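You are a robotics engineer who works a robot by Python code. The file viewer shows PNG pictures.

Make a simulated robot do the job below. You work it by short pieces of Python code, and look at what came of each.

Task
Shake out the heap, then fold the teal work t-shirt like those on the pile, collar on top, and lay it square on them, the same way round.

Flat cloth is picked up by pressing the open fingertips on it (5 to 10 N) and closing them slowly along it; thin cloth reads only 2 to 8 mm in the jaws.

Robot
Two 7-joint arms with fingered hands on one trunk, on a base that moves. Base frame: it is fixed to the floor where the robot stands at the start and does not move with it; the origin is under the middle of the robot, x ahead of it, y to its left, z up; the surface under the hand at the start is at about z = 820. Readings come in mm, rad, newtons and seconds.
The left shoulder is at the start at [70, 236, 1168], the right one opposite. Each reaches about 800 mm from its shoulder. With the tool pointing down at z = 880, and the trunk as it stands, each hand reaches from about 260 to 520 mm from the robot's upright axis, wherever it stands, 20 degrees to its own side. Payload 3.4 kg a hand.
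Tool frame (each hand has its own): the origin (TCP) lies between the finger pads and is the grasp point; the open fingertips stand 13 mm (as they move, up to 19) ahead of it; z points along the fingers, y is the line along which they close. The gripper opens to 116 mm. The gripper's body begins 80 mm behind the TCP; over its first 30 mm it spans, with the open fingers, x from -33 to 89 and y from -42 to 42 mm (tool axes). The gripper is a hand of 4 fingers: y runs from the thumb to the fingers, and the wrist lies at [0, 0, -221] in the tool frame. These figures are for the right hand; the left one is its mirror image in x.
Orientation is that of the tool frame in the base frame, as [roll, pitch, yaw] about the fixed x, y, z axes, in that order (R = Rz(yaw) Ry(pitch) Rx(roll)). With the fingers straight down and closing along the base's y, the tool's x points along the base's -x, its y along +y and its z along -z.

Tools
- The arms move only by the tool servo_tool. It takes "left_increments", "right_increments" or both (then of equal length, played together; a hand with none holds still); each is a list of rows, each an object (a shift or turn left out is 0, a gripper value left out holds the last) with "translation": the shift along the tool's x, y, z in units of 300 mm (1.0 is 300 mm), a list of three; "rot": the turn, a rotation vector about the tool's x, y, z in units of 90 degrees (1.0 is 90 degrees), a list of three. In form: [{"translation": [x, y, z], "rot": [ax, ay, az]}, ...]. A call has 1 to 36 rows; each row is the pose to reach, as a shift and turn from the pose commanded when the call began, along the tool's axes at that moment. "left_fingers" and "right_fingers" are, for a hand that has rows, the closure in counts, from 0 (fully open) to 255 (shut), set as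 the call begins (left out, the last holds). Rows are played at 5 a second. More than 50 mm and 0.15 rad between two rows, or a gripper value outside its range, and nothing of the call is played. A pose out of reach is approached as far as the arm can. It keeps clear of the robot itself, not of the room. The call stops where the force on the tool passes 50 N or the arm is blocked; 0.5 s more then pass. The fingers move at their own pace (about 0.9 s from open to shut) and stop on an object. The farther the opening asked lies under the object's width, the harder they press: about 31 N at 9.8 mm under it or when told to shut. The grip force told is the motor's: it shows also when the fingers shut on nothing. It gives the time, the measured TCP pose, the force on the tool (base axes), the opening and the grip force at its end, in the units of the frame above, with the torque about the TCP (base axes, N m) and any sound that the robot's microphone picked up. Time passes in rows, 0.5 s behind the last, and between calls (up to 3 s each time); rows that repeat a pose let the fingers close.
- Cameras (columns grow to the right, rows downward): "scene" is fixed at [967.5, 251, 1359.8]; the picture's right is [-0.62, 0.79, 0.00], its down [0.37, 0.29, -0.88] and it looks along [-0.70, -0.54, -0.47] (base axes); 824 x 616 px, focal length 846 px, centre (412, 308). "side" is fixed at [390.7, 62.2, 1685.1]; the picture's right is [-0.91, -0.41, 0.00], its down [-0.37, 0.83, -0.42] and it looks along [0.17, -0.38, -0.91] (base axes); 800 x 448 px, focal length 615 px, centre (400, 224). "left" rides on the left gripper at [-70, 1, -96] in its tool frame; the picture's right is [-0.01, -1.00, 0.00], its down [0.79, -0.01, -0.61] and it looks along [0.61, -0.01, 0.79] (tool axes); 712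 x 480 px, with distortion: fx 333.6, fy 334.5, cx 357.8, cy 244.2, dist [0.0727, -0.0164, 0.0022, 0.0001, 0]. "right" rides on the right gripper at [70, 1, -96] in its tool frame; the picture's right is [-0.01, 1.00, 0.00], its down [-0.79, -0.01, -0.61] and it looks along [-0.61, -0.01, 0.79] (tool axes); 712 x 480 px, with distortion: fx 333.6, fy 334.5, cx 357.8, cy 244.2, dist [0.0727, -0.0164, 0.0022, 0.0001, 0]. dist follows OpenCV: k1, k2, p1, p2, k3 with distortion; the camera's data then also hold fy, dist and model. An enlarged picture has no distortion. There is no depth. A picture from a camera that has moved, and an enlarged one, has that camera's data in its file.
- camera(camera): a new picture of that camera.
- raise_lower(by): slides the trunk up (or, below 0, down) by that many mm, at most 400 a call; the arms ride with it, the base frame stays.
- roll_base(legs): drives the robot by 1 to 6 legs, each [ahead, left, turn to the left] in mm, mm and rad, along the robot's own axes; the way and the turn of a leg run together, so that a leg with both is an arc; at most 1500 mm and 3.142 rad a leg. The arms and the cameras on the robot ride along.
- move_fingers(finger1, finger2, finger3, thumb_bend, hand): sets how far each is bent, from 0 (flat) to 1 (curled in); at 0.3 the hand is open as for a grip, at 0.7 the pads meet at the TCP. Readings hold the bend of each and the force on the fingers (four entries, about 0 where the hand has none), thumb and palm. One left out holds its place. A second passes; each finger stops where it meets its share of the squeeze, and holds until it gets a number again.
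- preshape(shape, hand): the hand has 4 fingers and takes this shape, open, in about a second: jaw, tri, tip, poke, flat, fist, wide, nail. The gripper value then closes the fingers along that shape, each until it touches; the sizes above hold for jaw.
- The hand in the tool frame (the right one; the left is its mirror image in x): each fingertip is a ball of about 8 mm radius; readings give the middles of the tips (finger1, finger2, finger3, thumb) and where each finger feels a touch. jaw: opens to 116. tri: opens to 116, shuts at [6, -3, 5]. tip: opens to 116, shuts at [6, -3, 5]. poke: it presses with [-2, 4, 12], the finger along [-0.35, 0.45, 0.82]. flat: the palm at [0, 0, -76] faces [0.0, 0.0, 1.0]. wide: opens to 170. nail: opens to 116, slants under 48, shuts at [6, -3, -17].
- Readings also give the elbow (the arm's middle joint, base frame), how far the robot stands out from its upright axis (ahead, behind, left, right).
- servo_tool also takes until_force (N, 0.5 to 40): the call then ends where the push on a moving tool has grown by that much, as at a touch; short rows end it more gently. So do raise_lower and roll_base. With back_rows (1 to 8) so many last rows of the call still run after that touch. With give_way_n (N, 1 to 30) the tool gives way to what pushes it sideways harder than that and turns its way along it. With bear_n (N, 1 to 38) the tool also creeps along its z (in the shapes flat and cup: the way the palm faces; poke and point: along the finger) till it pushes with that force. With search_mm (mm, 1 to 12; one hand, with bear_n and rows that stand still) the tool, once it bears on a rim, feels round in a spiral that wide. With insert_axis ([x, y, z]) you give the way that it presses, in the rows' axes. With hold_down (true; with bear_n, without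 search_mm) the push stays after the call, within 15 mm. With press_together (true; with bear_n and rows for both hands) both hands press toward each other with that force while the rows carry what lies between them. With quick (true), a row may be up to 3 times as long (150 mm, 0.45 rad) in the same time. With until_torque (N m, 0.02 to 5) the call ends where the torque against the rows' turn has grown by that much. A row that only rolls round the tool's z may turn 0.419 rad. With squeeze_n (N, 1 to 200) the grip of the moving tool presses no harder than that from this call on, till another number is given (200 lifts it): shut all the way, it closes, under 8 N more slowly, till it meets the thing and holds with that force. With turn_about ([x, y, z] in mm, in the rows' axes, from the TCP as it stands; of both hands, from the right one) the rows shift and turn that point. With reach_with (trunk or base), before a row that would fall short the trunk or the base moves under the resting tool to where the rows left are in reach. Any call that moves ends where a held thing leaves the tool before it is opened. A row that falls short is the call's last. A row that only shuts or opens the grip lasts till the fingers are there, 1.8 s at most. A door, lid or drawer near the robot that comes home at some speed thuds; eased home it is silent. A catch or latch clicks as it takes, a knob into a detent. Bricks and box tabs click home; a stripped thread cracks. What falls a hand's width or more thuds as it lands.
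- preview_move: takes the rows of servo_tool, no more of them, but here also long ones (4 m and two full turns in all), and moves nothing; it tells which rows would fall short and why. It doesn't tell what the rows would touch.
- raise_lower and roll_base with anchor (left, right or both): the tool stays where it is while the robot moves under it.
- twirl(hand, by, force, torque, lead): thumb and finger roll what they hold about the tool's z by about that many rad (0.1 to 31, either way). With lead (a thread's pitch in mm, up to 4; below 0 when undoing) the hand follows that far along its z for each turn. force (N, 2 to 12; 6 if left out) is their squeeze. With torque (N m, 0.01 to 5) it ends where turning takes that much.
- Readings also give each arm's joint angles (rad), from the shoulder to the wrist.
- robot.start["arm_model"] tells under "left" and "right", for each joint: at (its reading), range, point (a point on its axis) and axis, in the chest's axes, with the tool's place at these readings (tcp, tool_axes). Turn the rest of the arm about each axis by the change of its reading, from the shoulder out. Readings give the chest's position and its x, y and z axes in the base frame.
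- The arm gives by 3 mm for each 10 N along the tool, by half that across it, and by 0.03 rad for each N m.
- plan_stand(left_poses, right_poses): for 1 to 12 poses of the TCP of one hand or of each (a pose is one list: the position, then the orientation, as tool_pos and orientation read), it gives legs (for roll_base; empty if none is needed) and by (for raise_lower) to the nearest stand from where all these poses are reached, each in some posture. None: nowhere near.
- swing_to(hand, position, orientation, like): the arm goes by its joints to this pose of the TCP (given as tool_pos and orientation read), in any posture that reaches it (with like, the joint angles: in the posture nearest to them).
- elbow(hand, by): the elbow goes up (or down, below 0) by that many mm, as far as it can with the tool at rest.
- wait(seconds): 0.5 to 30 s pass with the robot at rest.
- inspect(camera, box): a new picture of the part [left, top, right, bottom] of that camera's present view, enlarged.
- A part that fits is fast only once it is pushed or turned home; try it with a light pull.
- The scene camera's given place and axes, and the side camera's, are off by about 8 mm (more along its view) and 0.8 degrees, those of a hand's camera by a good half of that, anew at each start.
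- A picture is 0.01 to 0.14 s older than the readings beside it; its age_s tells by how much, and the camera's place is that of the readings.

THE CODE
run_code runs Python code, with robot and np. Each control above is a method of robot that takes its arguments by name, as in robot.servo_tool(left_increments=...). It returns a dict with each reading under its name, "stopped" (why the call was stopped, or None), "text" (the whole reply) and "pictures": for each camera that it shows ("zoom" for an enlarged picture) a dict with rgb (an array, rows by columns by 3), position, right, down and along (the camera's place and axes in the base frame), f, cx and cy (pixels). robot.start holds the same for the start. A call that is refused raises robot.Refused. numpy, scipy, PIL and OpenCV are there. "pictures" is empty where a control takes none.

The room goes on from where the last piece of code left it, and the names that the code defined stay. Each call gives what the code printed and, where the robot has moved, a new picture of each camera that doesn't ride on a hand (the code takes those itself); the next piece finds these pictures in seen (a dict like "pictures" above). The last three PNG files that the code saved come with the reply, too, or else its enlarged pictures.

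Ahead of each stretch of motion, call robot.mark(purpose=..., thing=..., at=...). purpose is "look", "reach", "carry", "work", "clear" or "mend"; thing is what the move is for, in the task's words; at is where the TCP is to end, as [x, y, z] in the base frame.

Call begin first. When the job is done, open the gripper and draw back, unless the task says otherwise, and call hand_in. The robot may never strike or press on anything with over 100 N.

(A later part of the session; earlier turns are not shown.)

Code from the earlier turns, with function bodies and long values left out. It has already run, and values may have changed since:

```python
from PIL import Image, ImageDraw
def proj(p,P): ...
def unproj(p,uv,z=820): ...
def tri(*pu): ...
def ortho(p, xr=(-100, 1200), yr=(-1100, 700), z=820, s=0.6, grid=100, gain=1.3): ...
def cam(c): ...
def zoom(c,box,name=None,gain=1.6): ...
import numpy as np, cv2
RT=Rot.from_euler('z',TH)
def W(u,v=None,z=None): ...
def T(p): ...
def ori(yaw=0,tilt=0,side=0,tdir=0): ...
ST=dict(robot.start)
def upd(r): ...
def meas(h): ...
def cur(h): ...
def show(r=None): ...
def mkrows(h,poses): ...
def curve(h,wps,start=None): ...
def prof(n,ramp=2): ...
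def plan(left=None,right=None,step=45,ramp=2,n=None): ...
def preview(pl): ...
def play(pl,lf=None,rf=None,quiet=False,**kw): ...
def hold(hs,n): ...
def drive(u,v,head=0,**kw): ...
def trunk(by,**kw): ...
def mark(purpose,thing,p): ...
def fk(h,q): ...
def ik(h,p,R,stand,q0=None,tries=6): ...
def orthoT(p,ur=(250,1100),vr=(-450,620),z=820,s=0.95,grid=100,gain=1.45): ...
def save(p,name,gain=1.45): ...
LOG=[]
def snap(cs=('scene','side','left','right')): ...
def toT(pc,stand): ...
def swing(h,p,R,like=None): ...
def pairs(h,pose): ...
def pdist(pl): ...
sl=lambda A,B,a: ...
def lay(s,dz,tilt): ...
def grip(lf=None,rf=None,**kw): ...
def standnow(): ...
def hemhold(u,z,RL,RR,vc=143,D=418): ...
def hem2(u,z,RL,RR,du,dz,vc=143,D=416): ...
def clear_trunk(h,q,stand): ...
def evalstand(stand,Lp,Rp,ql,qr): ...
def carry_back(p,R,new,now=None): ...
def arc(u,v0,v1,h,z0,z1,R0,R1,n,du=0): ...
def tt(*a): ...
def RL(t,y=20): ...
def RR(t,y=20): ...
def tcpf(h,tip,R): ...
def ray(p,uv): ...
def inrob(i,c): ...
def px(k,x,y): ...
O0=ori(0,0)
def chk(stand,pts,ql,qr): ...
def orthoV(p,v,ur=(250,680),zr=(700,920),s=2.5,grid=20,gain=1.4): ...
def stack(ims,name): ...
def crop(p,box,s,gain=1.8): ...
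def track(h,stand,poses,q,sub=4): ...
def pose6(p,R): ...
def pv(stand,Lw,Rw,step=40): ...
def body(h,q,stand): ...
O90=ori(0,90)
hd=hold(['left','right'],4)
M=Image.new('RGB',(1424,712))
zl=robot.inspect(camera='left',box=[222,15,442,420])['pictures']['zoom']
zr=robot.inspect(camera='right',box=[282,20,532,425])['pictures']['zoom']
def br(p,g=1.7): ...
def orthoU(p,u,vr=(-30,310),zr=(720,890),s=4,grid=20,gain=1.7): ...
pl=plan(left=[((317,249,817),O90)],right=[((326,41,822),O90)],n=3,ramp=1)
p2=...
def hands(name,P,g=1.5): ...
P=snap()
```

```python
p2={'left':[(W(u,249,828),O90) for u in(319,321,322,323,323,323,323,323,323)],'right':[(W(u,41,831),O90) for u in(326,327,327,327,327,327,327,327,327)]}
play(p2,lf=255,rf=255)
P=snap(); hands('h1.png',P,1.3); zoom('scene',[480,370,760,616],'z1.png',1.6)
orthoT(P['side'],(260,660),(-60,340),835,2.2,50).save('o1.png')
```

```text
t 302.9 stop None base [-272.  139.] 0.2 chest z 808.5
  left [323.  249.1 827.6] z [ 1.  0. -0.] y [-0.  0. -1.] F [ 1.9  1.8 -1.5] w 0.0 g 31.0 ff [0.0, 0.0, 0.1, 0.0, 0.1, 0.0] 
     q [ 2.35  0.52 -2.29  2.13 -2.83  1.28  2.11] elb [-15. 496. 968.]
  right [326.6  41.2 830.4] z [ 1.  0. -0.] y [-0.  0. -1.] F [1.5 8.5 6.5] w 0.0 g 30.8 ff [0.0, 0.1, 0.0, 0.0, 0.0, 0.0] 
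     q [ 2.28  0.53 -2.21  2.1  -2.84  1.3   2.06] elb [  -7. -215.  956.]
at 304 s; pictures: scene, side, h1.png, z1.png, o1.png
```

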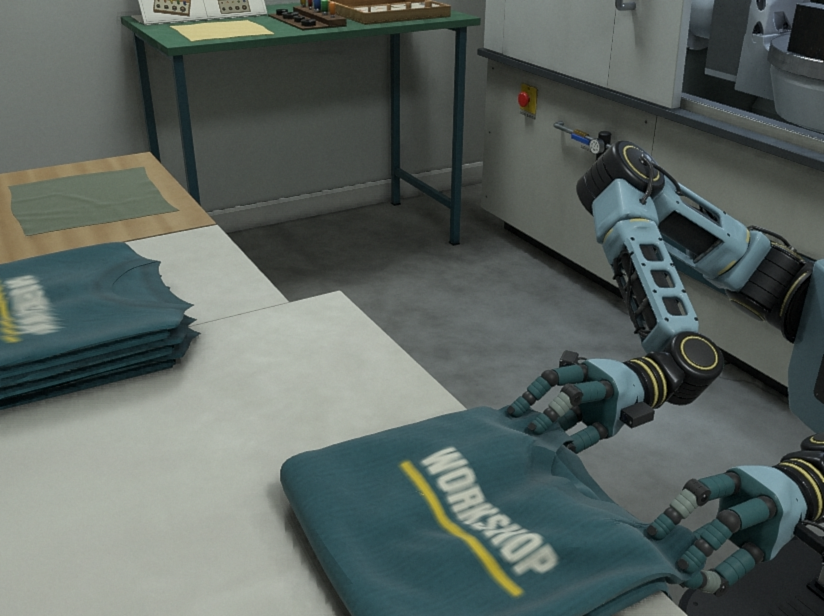

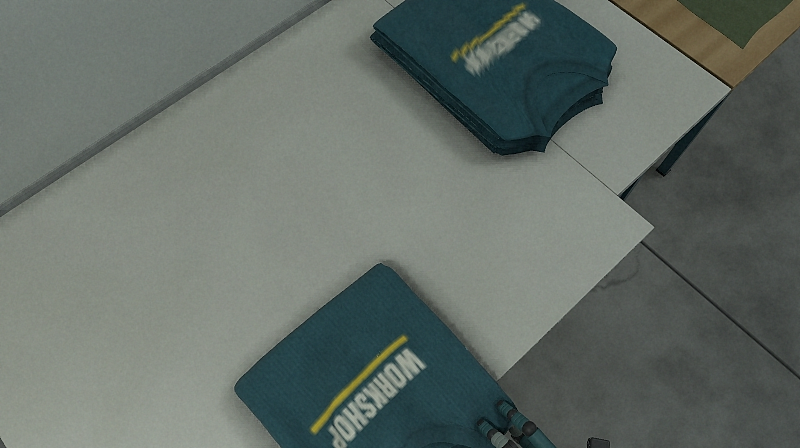

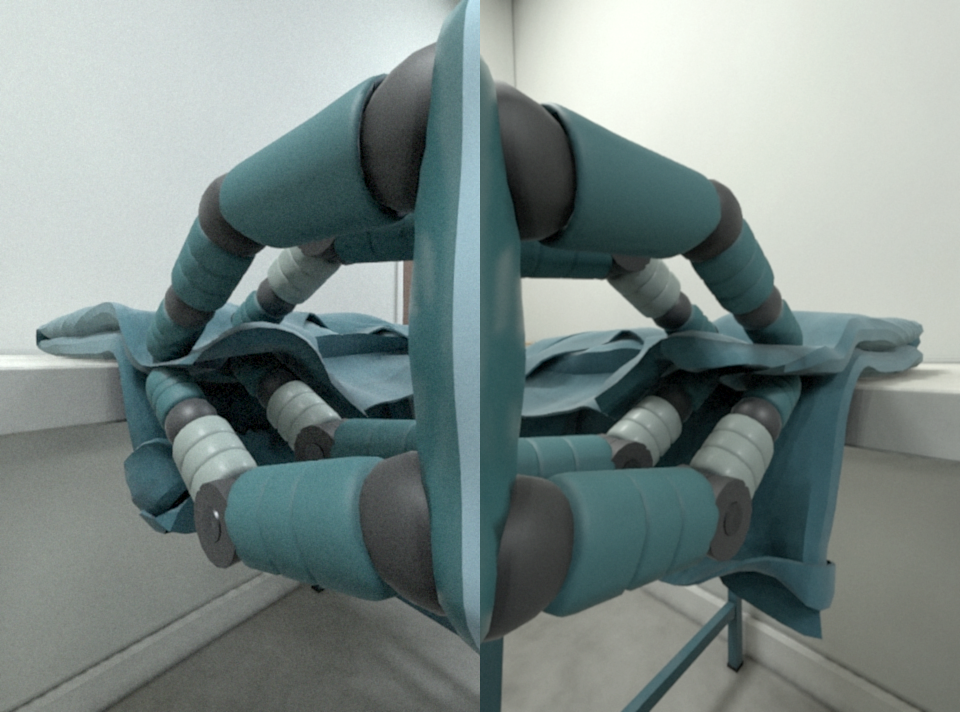

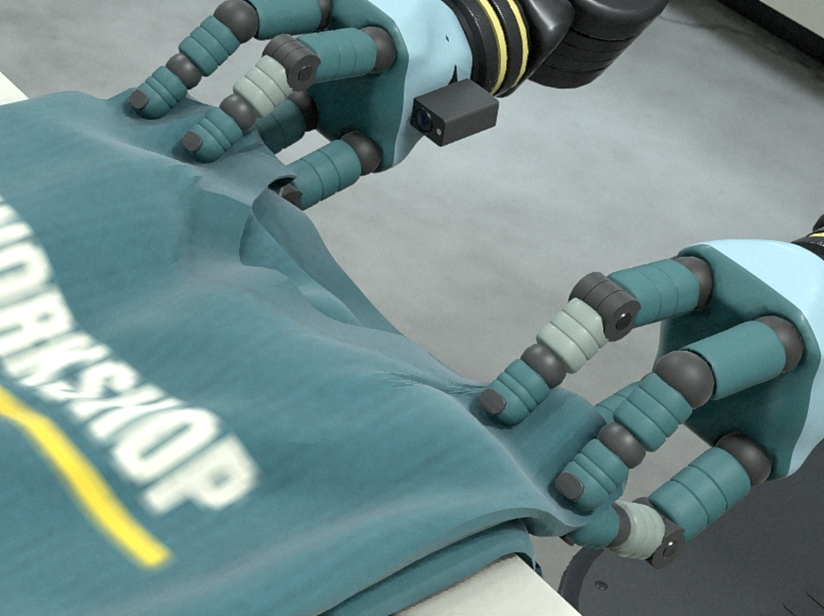

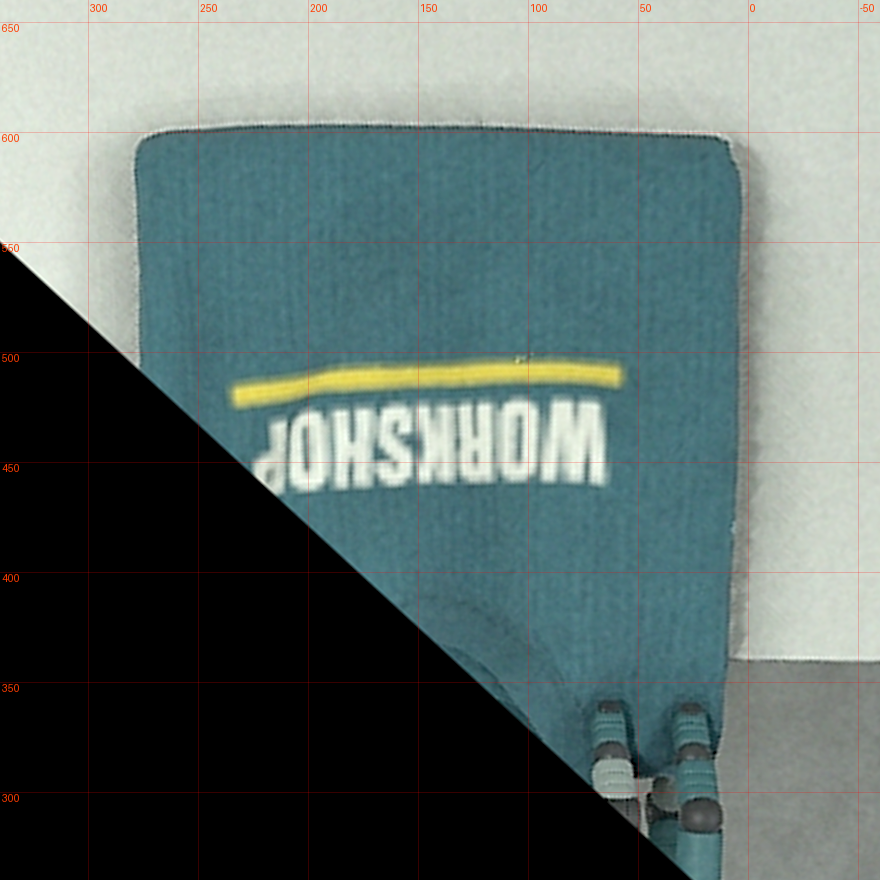

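```python
Lw=[((345,249,880),O90),((410,249,955),O90),((455,249,1040),ori(0,94)),((457,249,1115),ori(0,98))]
Rw=[((350,41,880),O90),((414,41,952),O90),((457,41,1034),ori(0,94)),((456,41,1107),ori(0,98))]
Ld=[((468,248,1045),ori(0,92)),((392,248,960),O90),((325,248,890),O90),((288,248,845),O90)]
Rd=[((468,39,1040),ori(0,92)),((396,39,958),O90),((330,39,890),O90),((293,39,845),O90)]
ok='every row' in preview(plan(left=Lw+Ld,right=Rw+Rd,step=30))['text']; print(ok)
if ok:
    mark('mend','teal work t-shirt (half fold)',(288,248,845))
    play(plan(left=Lw,right=Rw,step=34))
    P=snap(); hands('h1.png',P,1.3); zoom('side',[200,230,560,448],'z1.png',1.8)
    orthoT(P['side'],(260,660),(-60,340),835,2.2,50).save('o1.png')
```

```text
25 rows; every row is in reach
left fingertips at the last pose, as now bent (base frame): [[373.0, 131.0, 830.0], [361.0, 95.0, 837.0], [361.0, 95.0, 853.0], [374.0, 130.0, 845.0]]
right fingertips at the last pose, as now bent (base frame): [[282.0, -98.0, 835.0], [299.0, -64.0, 837.0], [298.0, -64.0, 853.0], [283.0, -99.0, 850.0]]
True
t 307.8 stop None base [-272.  139.] 0.2 chest z 808.1
  left [ 457.5  248.9 1115. ] z [ 0.99 -0.    0.14] y [ 0.14 -0.   -0.99] F [ 2.2  2.2 -2.1] w 0.0 g 31.5 ff [0.0, 0.0, 0.1, 0.0, 0.0, 0.0] 
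     q [ 2.42  0.2  -2.16  0.99 -2.23  0.62  1.42] elb [ -13.  406. 1003.]
  right [ 456.4   41.  1106.3] z [0.99 0.   0.14] y [ 0.14  0.   -0.99] F [2.7 8.3 5.3] w 0.0 g 30.8 ff [0.1, 0.0, 0.0, 0.0, 0.0, 0.0] 
     q [ 2.37  0.22 -2.05  1.01 -2.31  0.68  1.4 ] elb [  -5. -129.  994.]
at 309 s; pictures: scene, side, h1.png, z1.png, o1.png
```

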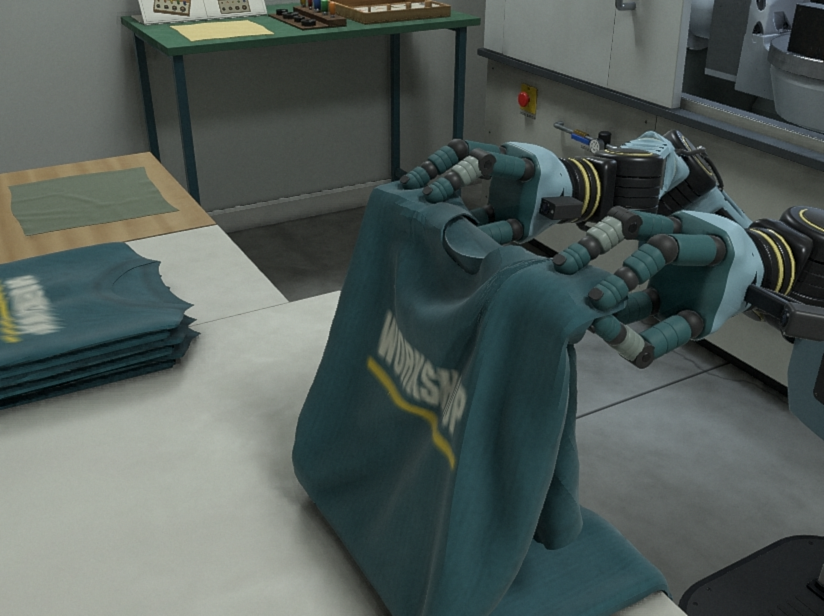

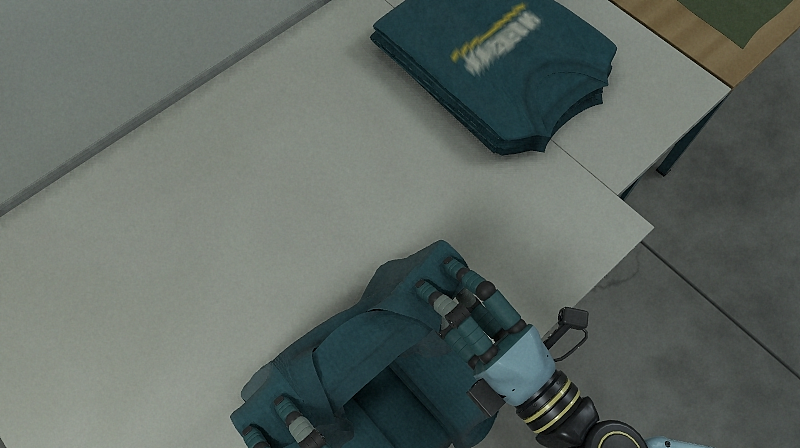

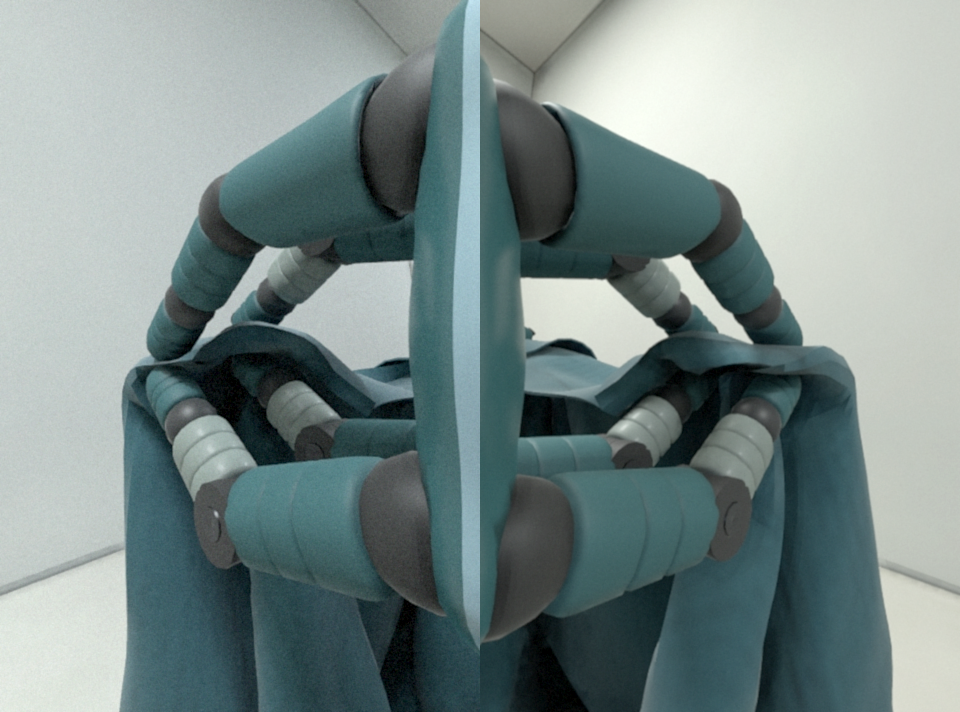

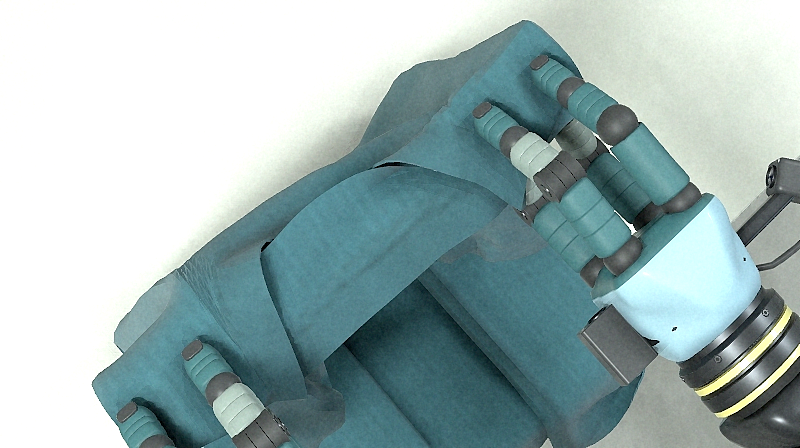

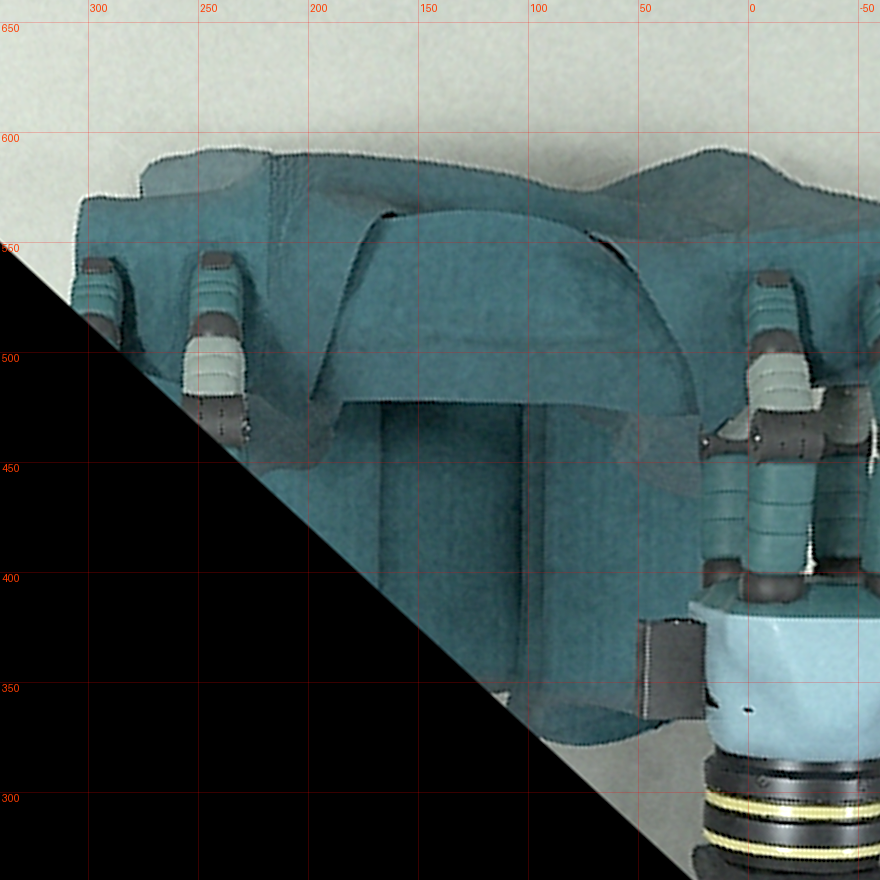

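```python
zoom('scene',[280,330,700,616],'z1.png',2.0)
zoom('side',[290,300,500,448],'z2.png',2.0)
for t in(90,100,110):
  for u in(500,530,560):
    print(t,u,[pv(standnow(),[((u,249,z),ori(0,t))],[((u,41,z-6),ori(0,t))])[1].startswith('every') for z in(1060,1100)])
```

```text
90 500 [True, True]
90 530 [False, False]
90 560 [False, False]
100 500 [True, True]
100 530 [True, False]
100 560 [False, False]
110 500 [True, True]
110 530 [True, False]
110 560 [False, False]
at 311 s; pictures: scene, side, z1.png, z2.png
```

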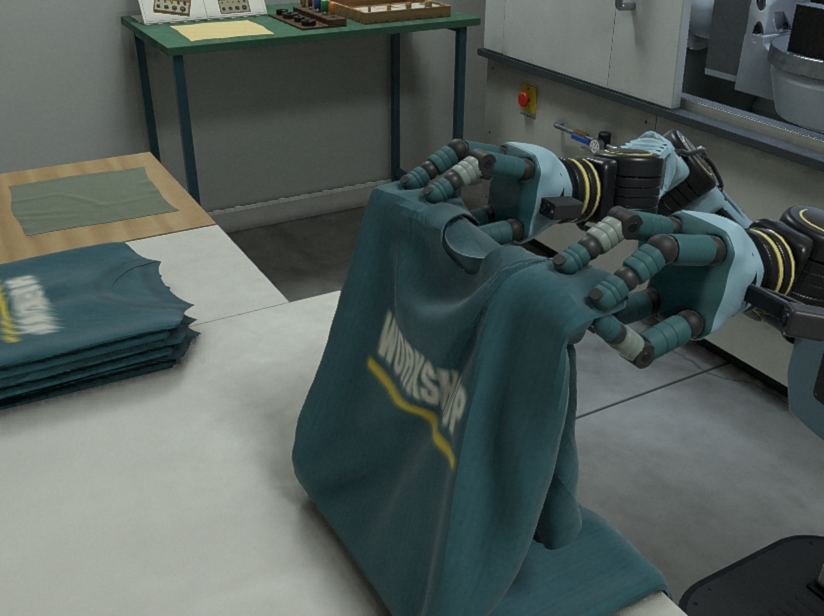

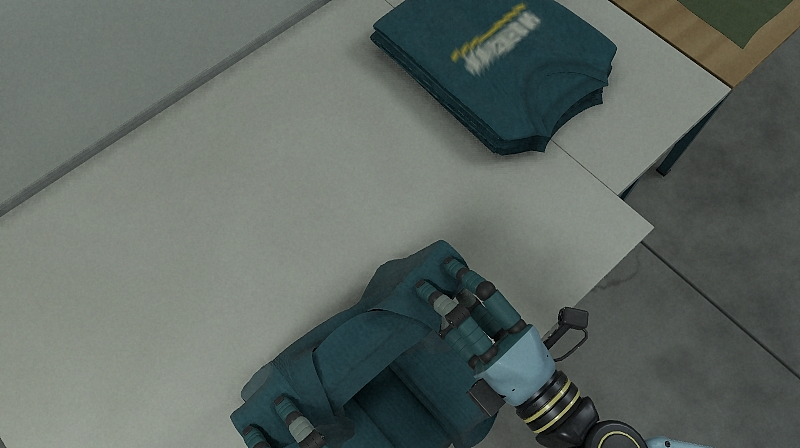

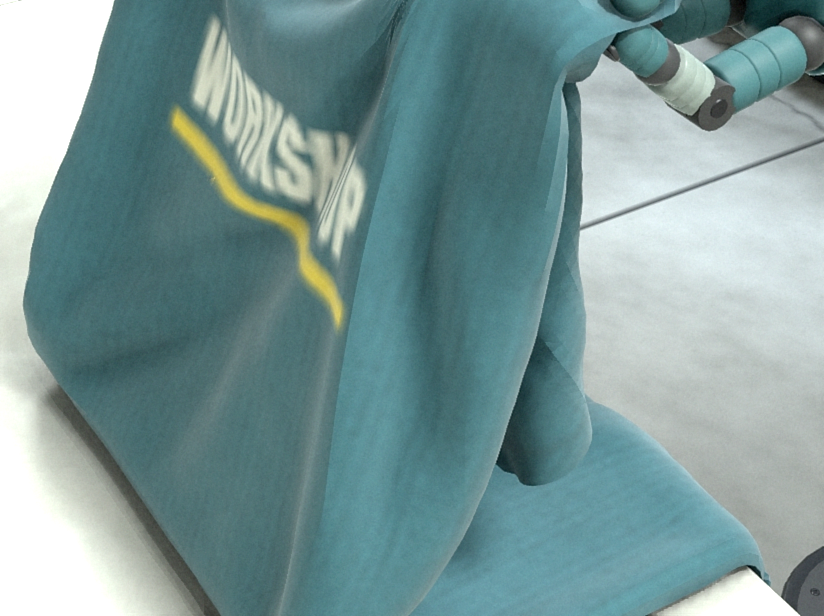

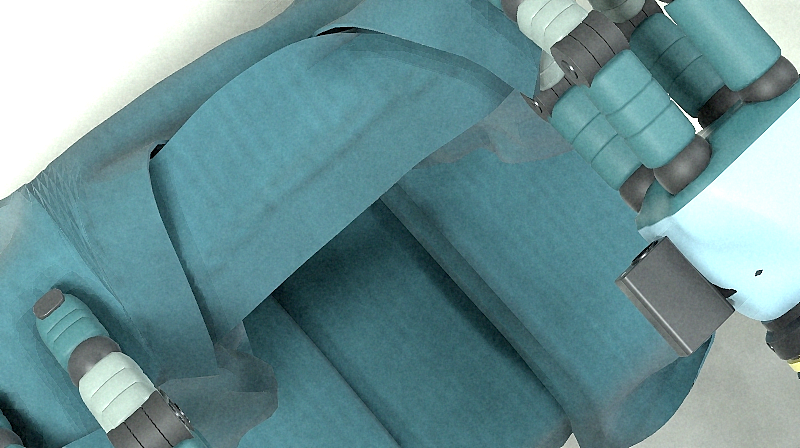

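```python
Ld=[((500,248,1082),ori(0,97)),((468,248,1040),ori(0,93)),((392,248,960),O90),((325,248,890),O90),((289,248,845),O90)]
Rd=[((500,39,1075),ori(0,97)),((470,39,1035),ori(0,93)),((396,39,958),O90),((330,39,890),O90),((294,39,845),O90)]
pl=plan(left=Ld,right=Rd,step=30)
ok='every row' in preview(pl)['text']; print(ok)
if ok:
    play(pl)
    P=snap(); hands('h1.png',P,1.3); zoom('scene',[270,370,790,616],'z1.png',1.6)
    orthoT(P['side'],(240,640),(-60,340),835,2.2,50).save('o1.png')
```

```text
15 rows; every row is in reach
left fingertips at the last pose, as now bent (base frame): [[374.0, 131.0, 830.0], [362.0, 95.0, 837.0], [362.0, 95.0, 853.0], [375.0, 130.0, 845.0]]
right fingertips at the last pose, as now bent (base frame): [[283.0, -99.0, 835.0], [300.0, -64.0, 837.0], [299.0, -64.0, 853.0], [284.0, -99.0, 850.0]]
True
t 314.6 stop None base [-272.  139.] 0.2 chest z 807.5
  left [288.8 247.9 844.8] z [ 1. -0. -0.] y [-0.  0. -1.] F [ 2.8  2.2 -1.5] w 0.0 g 31.4 ff [0.0, 0.1, 0.0, 0.1, 0.1, 0.0] 
     q [ 2.45  0.55 -2.28  2.25 -2.76  1.32  2.11] elb [-35. 501. 983.]
  right [294.3  38.9 844.5] z [1.   0.   0.01] y [ 0.01 -0.   -1.  ] F [3.6 8.5 6.3] w 0.0 g 30.8 ff [0.0, 0.0, 0.0, 0.0, 0.0, 0.0] 
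     q [ 2.36  0.57 -2.21  2.22 -2.79  1.35  2.05] elb [ -22. -224.  968.]
at 315 s; pictures: scene, side, h1.png, z1.png, o1.png
```

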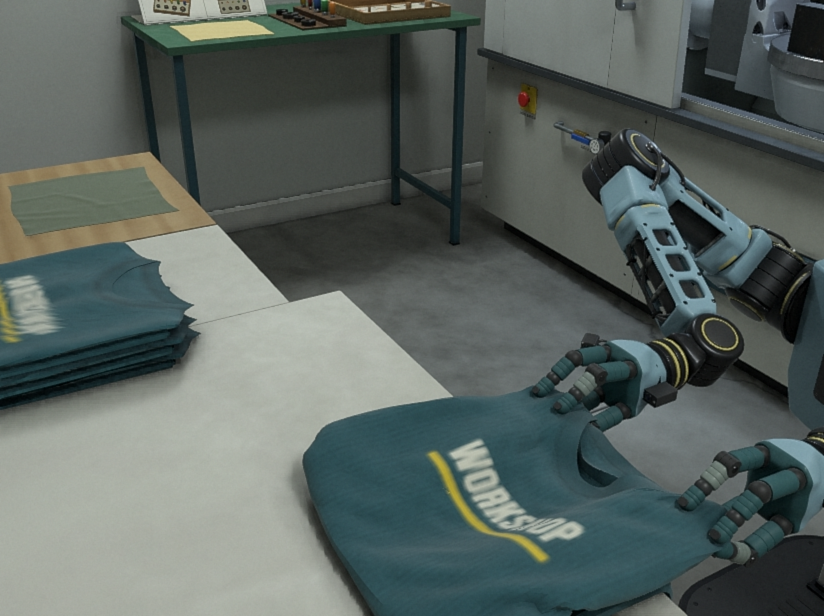

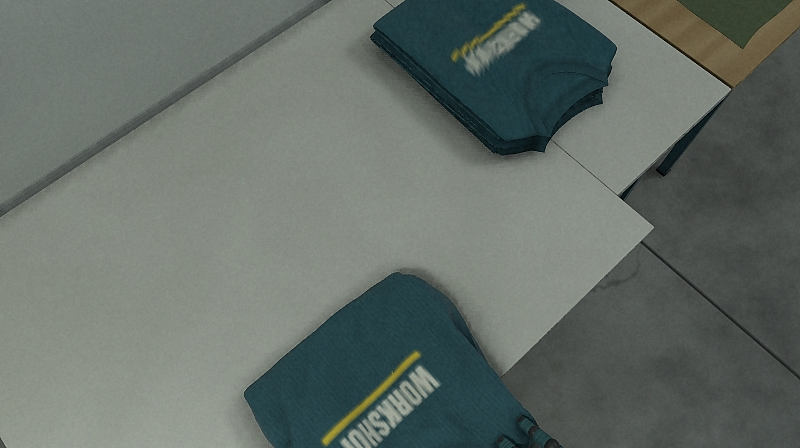

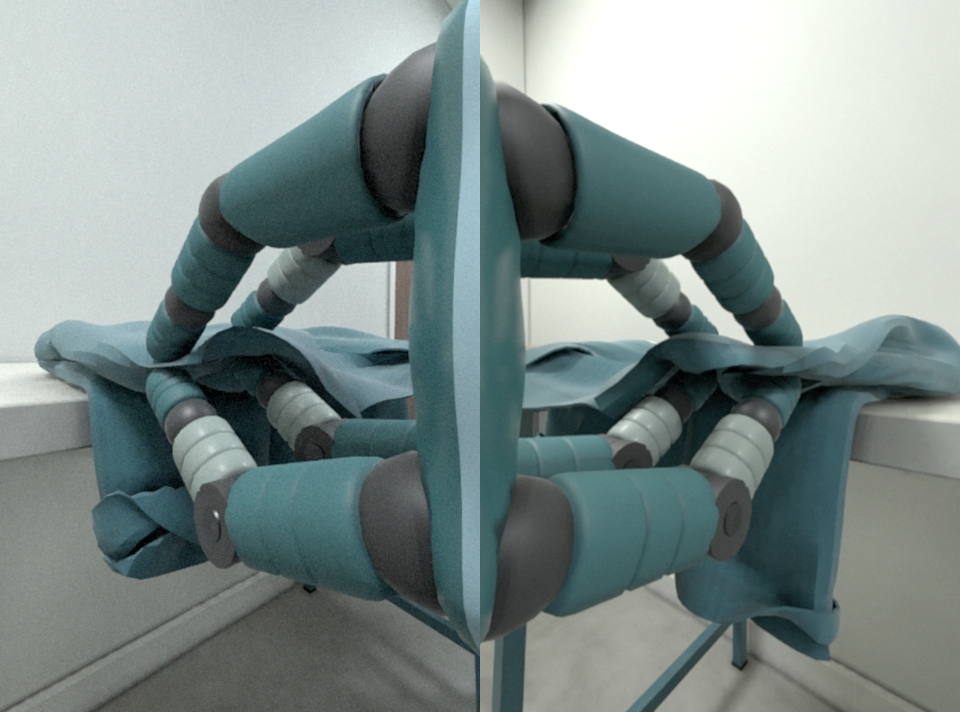

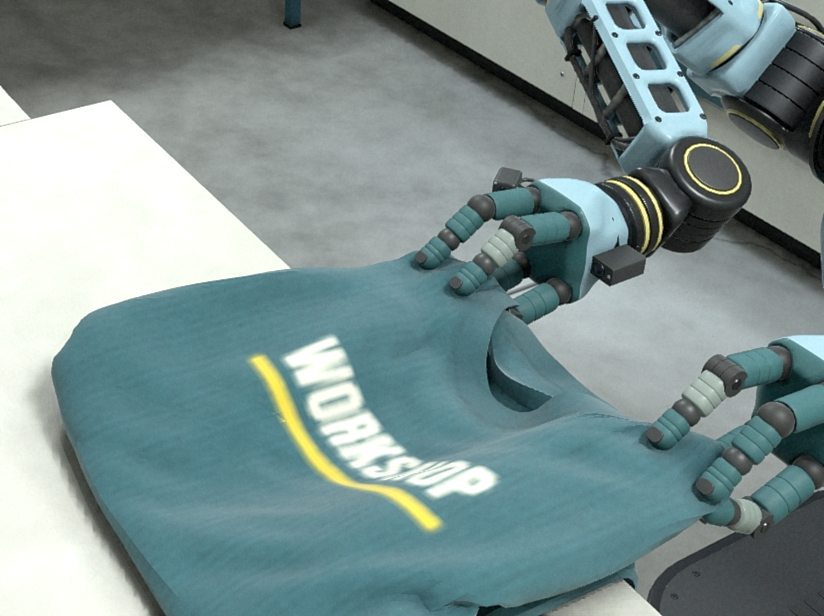

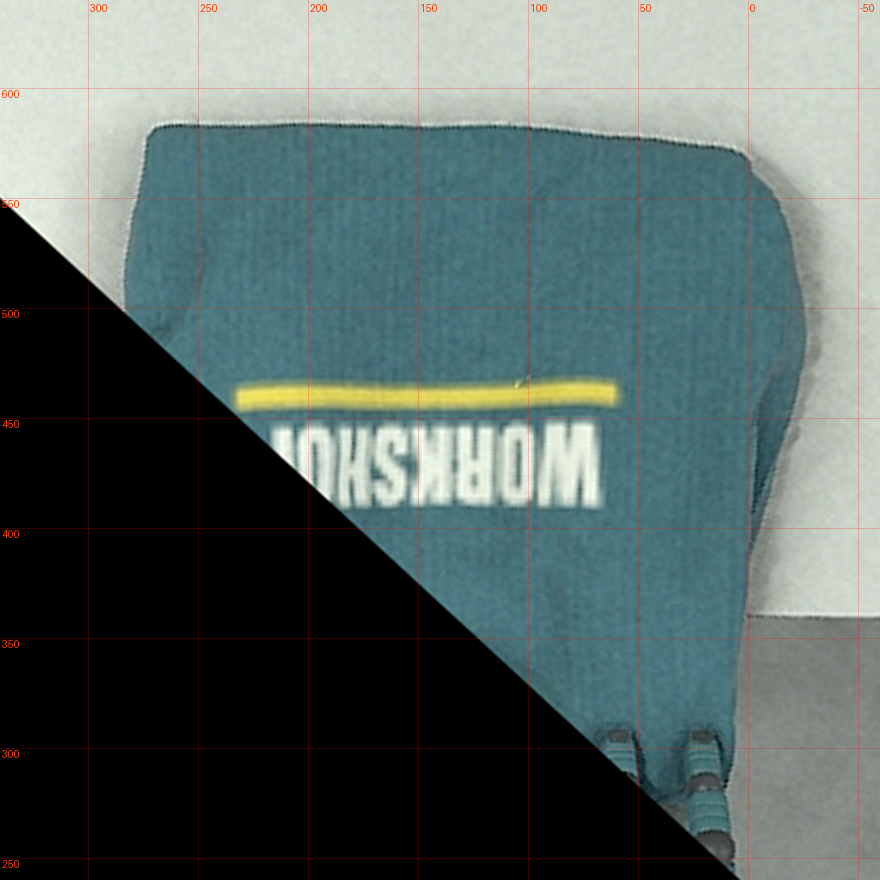

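```python
idx=[i for i,(s,d) in enumerate(LOG) if abs(s['clock']-302.9)<2][-1]; P1=LOG[idx][1]; print(idx,len(LOG))
M=Image.new('RGB',(1400,1100))
for r_,Q in enumerate((P1,P)):
    M.paste(orthoU(Q['left'],480,vr=(150,350),zr=(800,900),s=3.5,grid=20),(0,r_*550))
    M.paste(orthoU(Q['right'],480,vr=(-70,130),zr=(800,900),s=3.5,grid=20),(700,r_*550))
    M.paste(orthoU(Q['left'],348,vr=(150,350),zr=(720,775),s=3.5,grid=10),(0,r_*550+352))
    M.paste(orthoU(Q['right'],345,vr=(-70,130),zr=(720,775),s=3.5,grid=10),(700,r_*550+352))
M.save('m.png')
zoom('side',[220,250,560,448],'z1.png',2.0)
```

```text
63 66
at 316 s; pictures: m.png, z1.png
```

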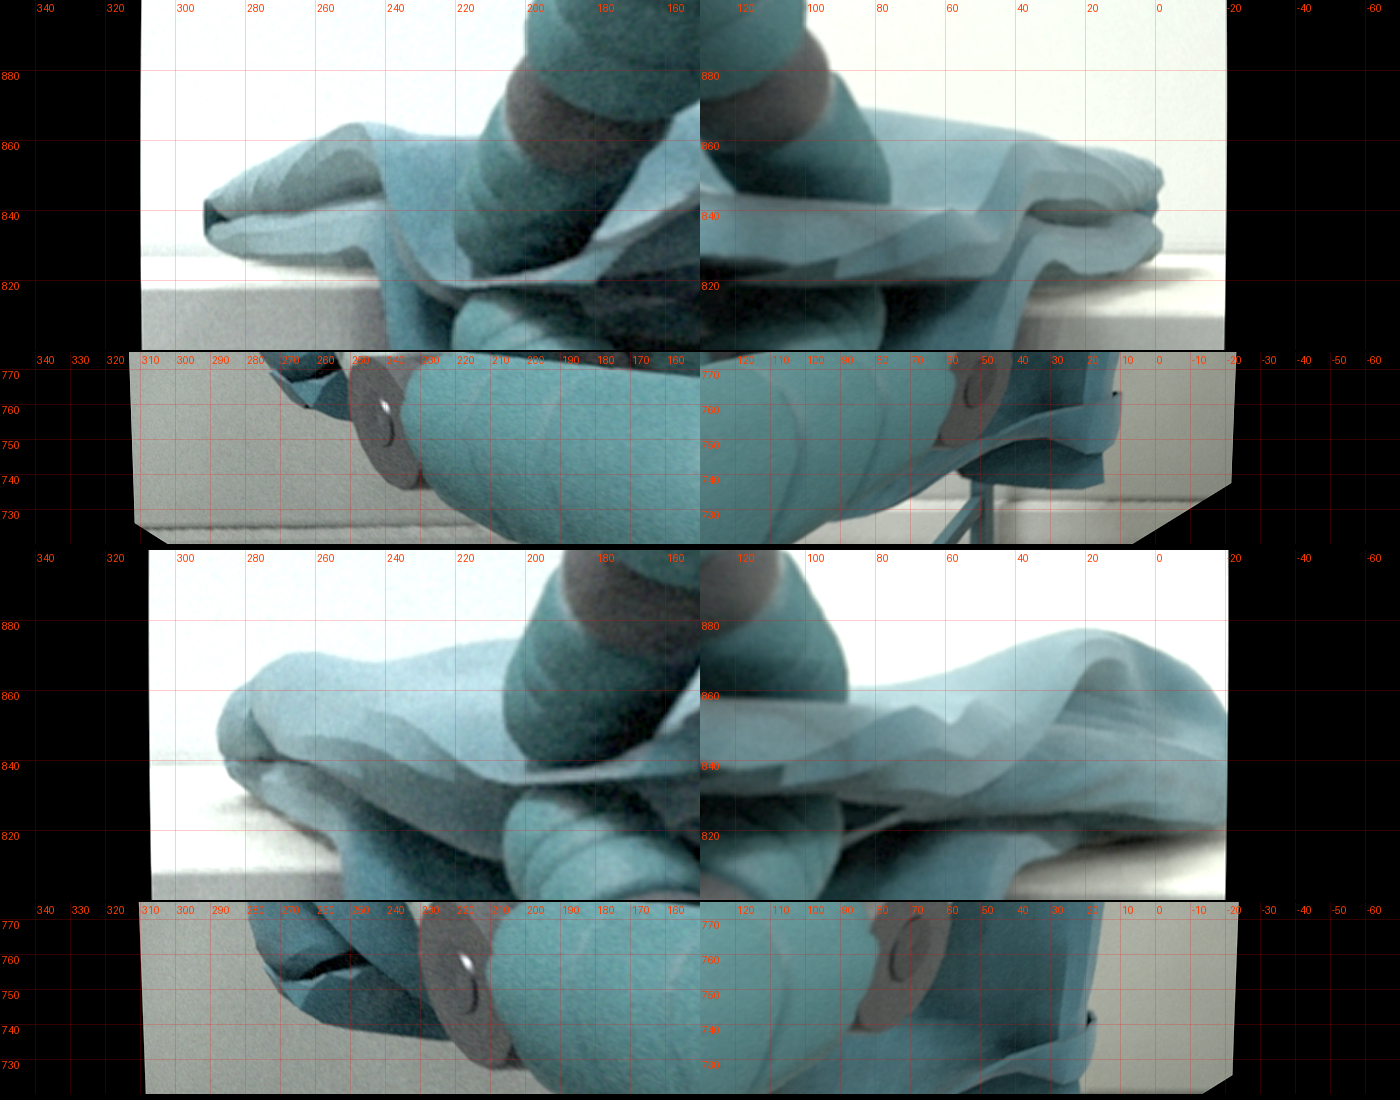

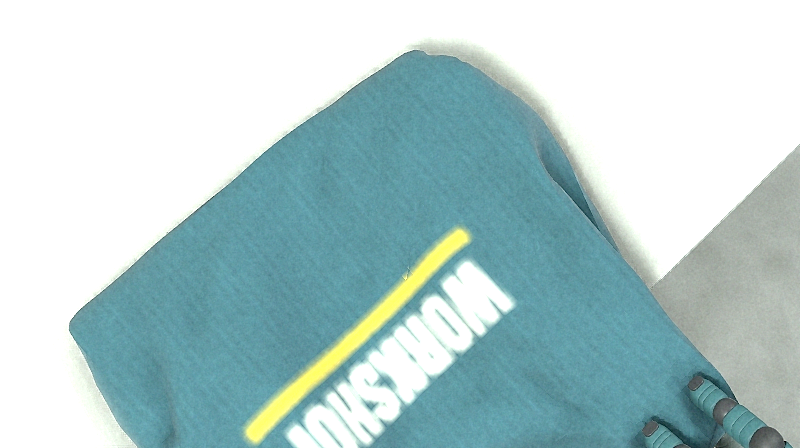

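```python
O65=ori(0,65)
Lw=[((335,248,900),ori(0,82)),((428,248,1010),O65)]
Rw=[((338,39,898),ori(0,82)),((426,39,1002),O65)]
pl=plan(left=Lw,right=Rw,step=36)
ok='every row' in preview(pl)['text']; print(ok)
print(chk((-272,139,0,1132),[(428,1010,65)],ST['left_joint angles'],ST['right_joint angles']))
if ok:
    mark('mend','teal work t-shirt (open the half fold)',(938,248,838))
    play(pl,quiet=True)
    trunk(324,anchor='both')
    drive(150,139,0)
    P=snap(); hands('h1.png',P,1.3); zoom('side',[100,80,560,448],'z1.png',1.8)
    orthoT(P['side'],(280,1040),(-100,380),826,1.4,50).save('o1.png')
```

```text
8 rows; every row is in reach
left fingertips at the last pose, as now bent (base frame): [[496.0, 79.0, 995.0], [487.0, 42.0, 1000.0], [493.0, 39.0, 1015.0], [503.0, 76.0, 1008.0]]
right fingertips at the last pose, as now bent (base frame): [[401.0, -148.0, 991.0], [418.0, -114.0, 992.0], [423.0, -117.0, 1006.0], [407.0, -151.0, 1004.0]]
True
{'left': ([(447, 231, 0)], array([ 2.05,  0.35, -2.31,  1.58, -2.48,  0.82,  1.87])), 'right': ([(451, 233, 0)], array([ 1.99,  0.36, -2.23,  1.56, -2.49,  0.86,  1.81]))}
t 323.3 stop None base [-272.  139.] 0.2 chest z 1131.1
  left [ 429.   247.8 1009. ] z [ 0.91 -0.   -0.42] y [-0.42  0.   -0.91] F [ 1.5  1.4 -1.3] w 0.0 g 31.0 ff [0.0, 0.0, 0.0, 0.1, 0.0, 0.1] 
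     q [ 2.03  0.36 -2.28  1.57 -2.48  0.83  1.83] elb [  39.  454. 1232.]
  right [ 426.4   38.8 1000.2] z [ 0.91 -0.   -0.42] y [-0.42  0.   -0.91] F [2.8 6.7 4.9] w 0.0 g 31.4 ff [0.0, 0.1, 0.0, 0.1, 0.0, 0.0] 
     q [ 2.    0.36 -2.25  1.57 -2.51  0.86  1.84] elb [  42. -171. 1224.]
t 326.9 stop None base [148. 139.] -0.1 chest z 1131.0
  left [ 852.9  244.4 1008.6] z [ 0.9  -0.01 -0.43] y [-0.43  0.   -0.9 ] F [ 1.4  1.7 -1.4] w 0.0 g 30.6 ff [0.0, 0.0, 0.1, 0.0, 0.1, 0.0] 
     q [ 2.04  0.37 -2.28  1.57 -2.48  0.83  1.83] elb [ 463.  452. 1232.]
  right [850.6  35.4 999.9] z [ 0.91 -0.   -0.42] y [-0.42  0.   -0.91] F [2.5 6.8 4.5] w 0.0 g 31.2 ff [0.1, 0.1, 0.1, 0.0, 0.0, 0.0] 
     q [ 2.    0.36 -2.25  1.57 -2.51  0.86  1.84] elb [ 465. -174. 1224.]
at 328 s; pictures: scene, side, h1.png, z1.png, o1.png
```

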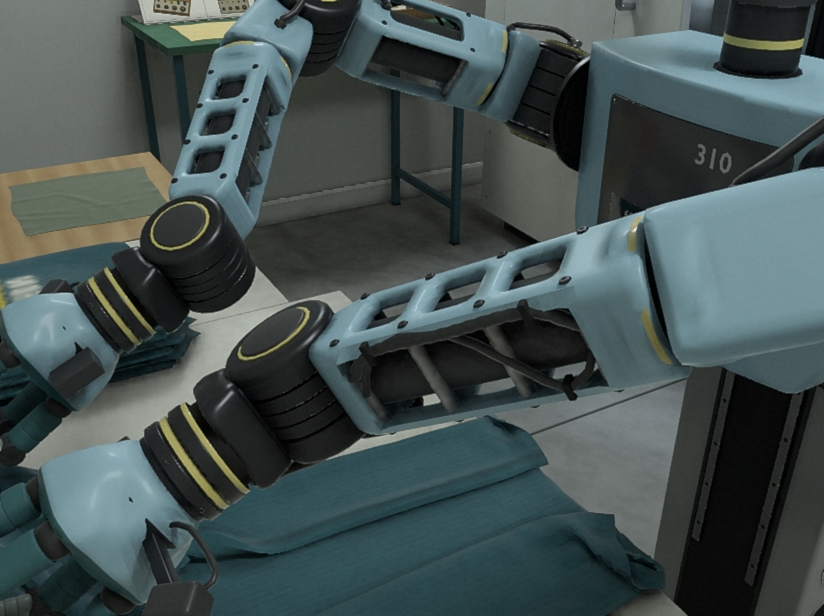

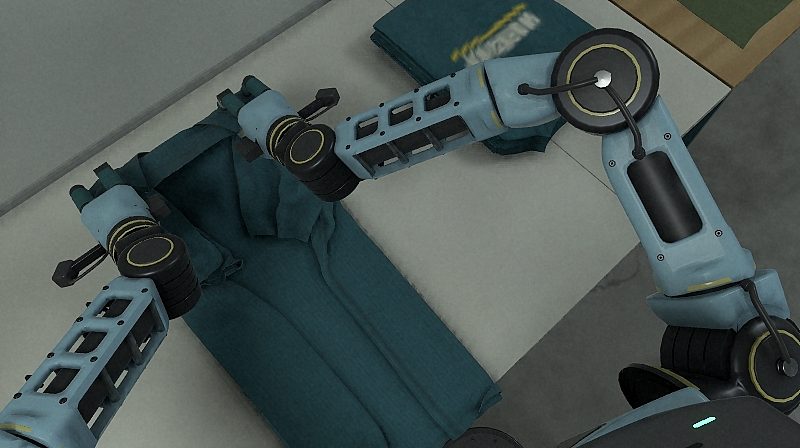

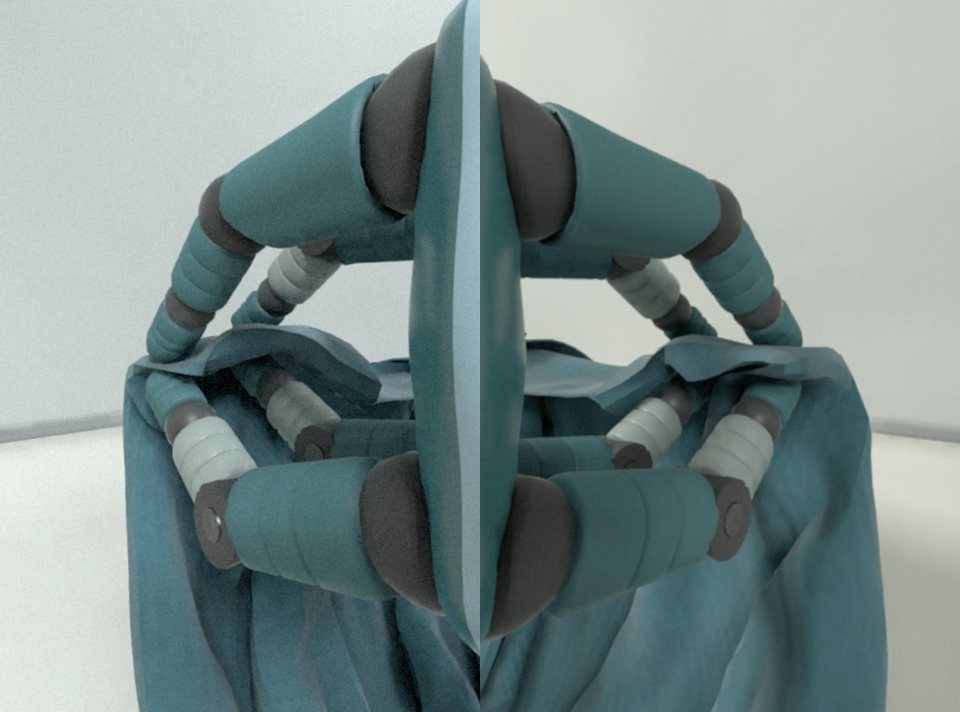

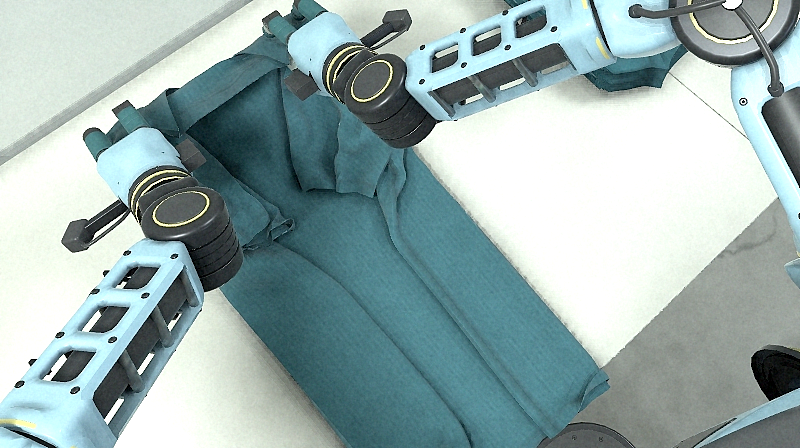

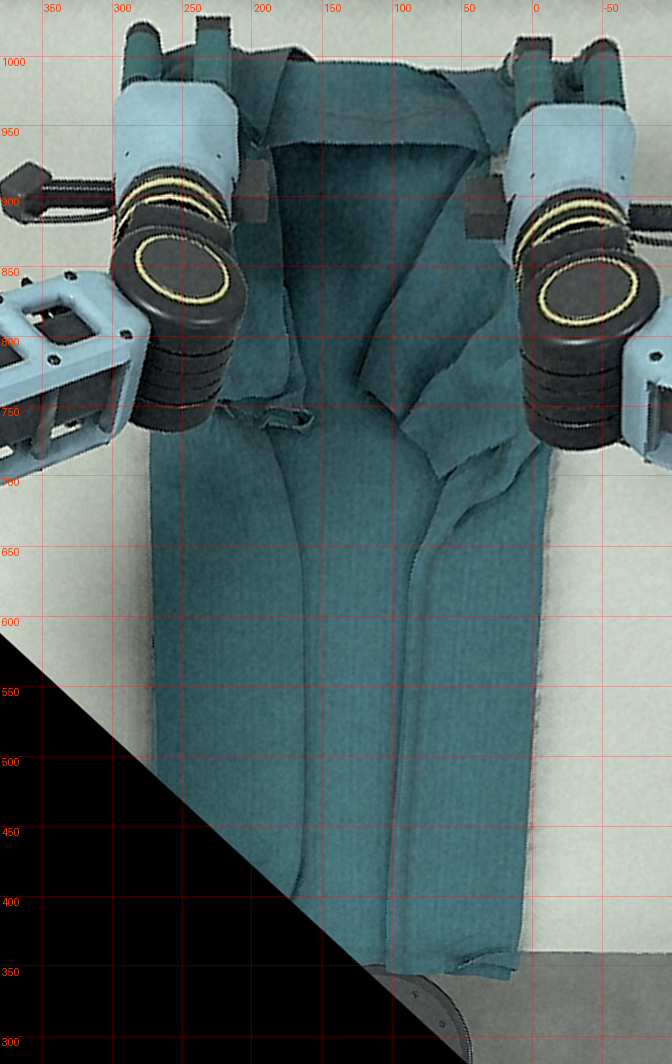

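```python
drive(362,139,0,anchor='both')
Lw=[((892,246,940),ori(0,42)),((928,246,880),ori(0,18)),((950,246,843),O0)]
Rw=[((892,37,935),ori(0,42)),((928,37,878),ori(0,18)),((948,37,843),O0)]
pl=plan(left=Lw,right=Rw,step=36)
ok='every row' in preview(pl)['text']; print(ok)
if ok:
    play(pl)
P=snap(); M=Image.new('RGB',(1424,480)); M.paste(Image.fromarray(P['left']['rgb']),(0,0)); M.paste(Image.fromarray(P['right']['rgb']),(712,0)); M.save('m.png')
zoom('side',[60,80,360,340],'z1.png',1.8)
```

```text
t 332.6 stop None base [367. 134.] -0.1 chest z 1131.8
  left [ 852.2  244.1 1009.3] z [ 0.9  -0.   -0.43] y [-0.43  0.   -0.9 ] F [ 1.6  1.8 -1.4] w 0.0 g 30.9 ff [0.0, 0.1, 0.0, 0.0, 0.0, 0.1] 
     q [ 2.23  0.57 -2.25  2.44 -2.56  1.38  2.12] elb [ 636.  503. 1266.]
  right [ 850.    35.  1000.9] z [ 0.91 -0.   -0.42] y [-0.42  0.   -0.91] F [2.3 7.1 4.4] w 0.0 g 30.6 ff [0.0, 0.0, 0.0, 0.1, 0.0, 0.1] 
     q [ 2.18  0.55 -2.24  2.43 -2.59  1.41  2.14] elb [ 642. -223. 1258.]
13 rows; every row is in reach
left fingertips at the last pose, as now bent (base frame): [[964.0, -122.0, 838.0], [957.0, -160.0, 836.0], [972.0, -166.0, 836.0], [979.0, -128.0, 838.0]]
right fingertips at the last pose, as now bent (base frame): [[872.0, -350.0, 838.0], [887.0, -316.0, 836.0], [902.0, -322.0, 837.0], [885.0, -356.0, 837.0]]
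True
t 335.7 stop None base [367. 134.] -0.1 chest z 1132.7
  left [950.1 245.7 843.8] z [-0. -0. -1.] y [-1. -0.  0.] F [1.1 1.1 1.6] w 0.0 g 31.5 ff [0.1, 0.1, 0.0, 0.0, 0.0, 0.0] 
     q [ 1.67  0.24 -2.01  1.   -1.25  1.27  0.7 ] elb [ 705.  413. 1147.]
  right [947.9  36.9 843.9] z [-0.  0. -1.] y [-1.  0.  0.] F [1.9 1.9 4.7] w 0.0 g 30.6 ff [0.0, 0.1, 0.0, 0.0, 0.0, 0.0] 
     q [ 1.68  0.22 -2.03  1.   -1.23  1.27  0.7 ] elb [ 705. -132. 1149.]
at 336 s; pictures: scene, side, m.png, z1.png
```

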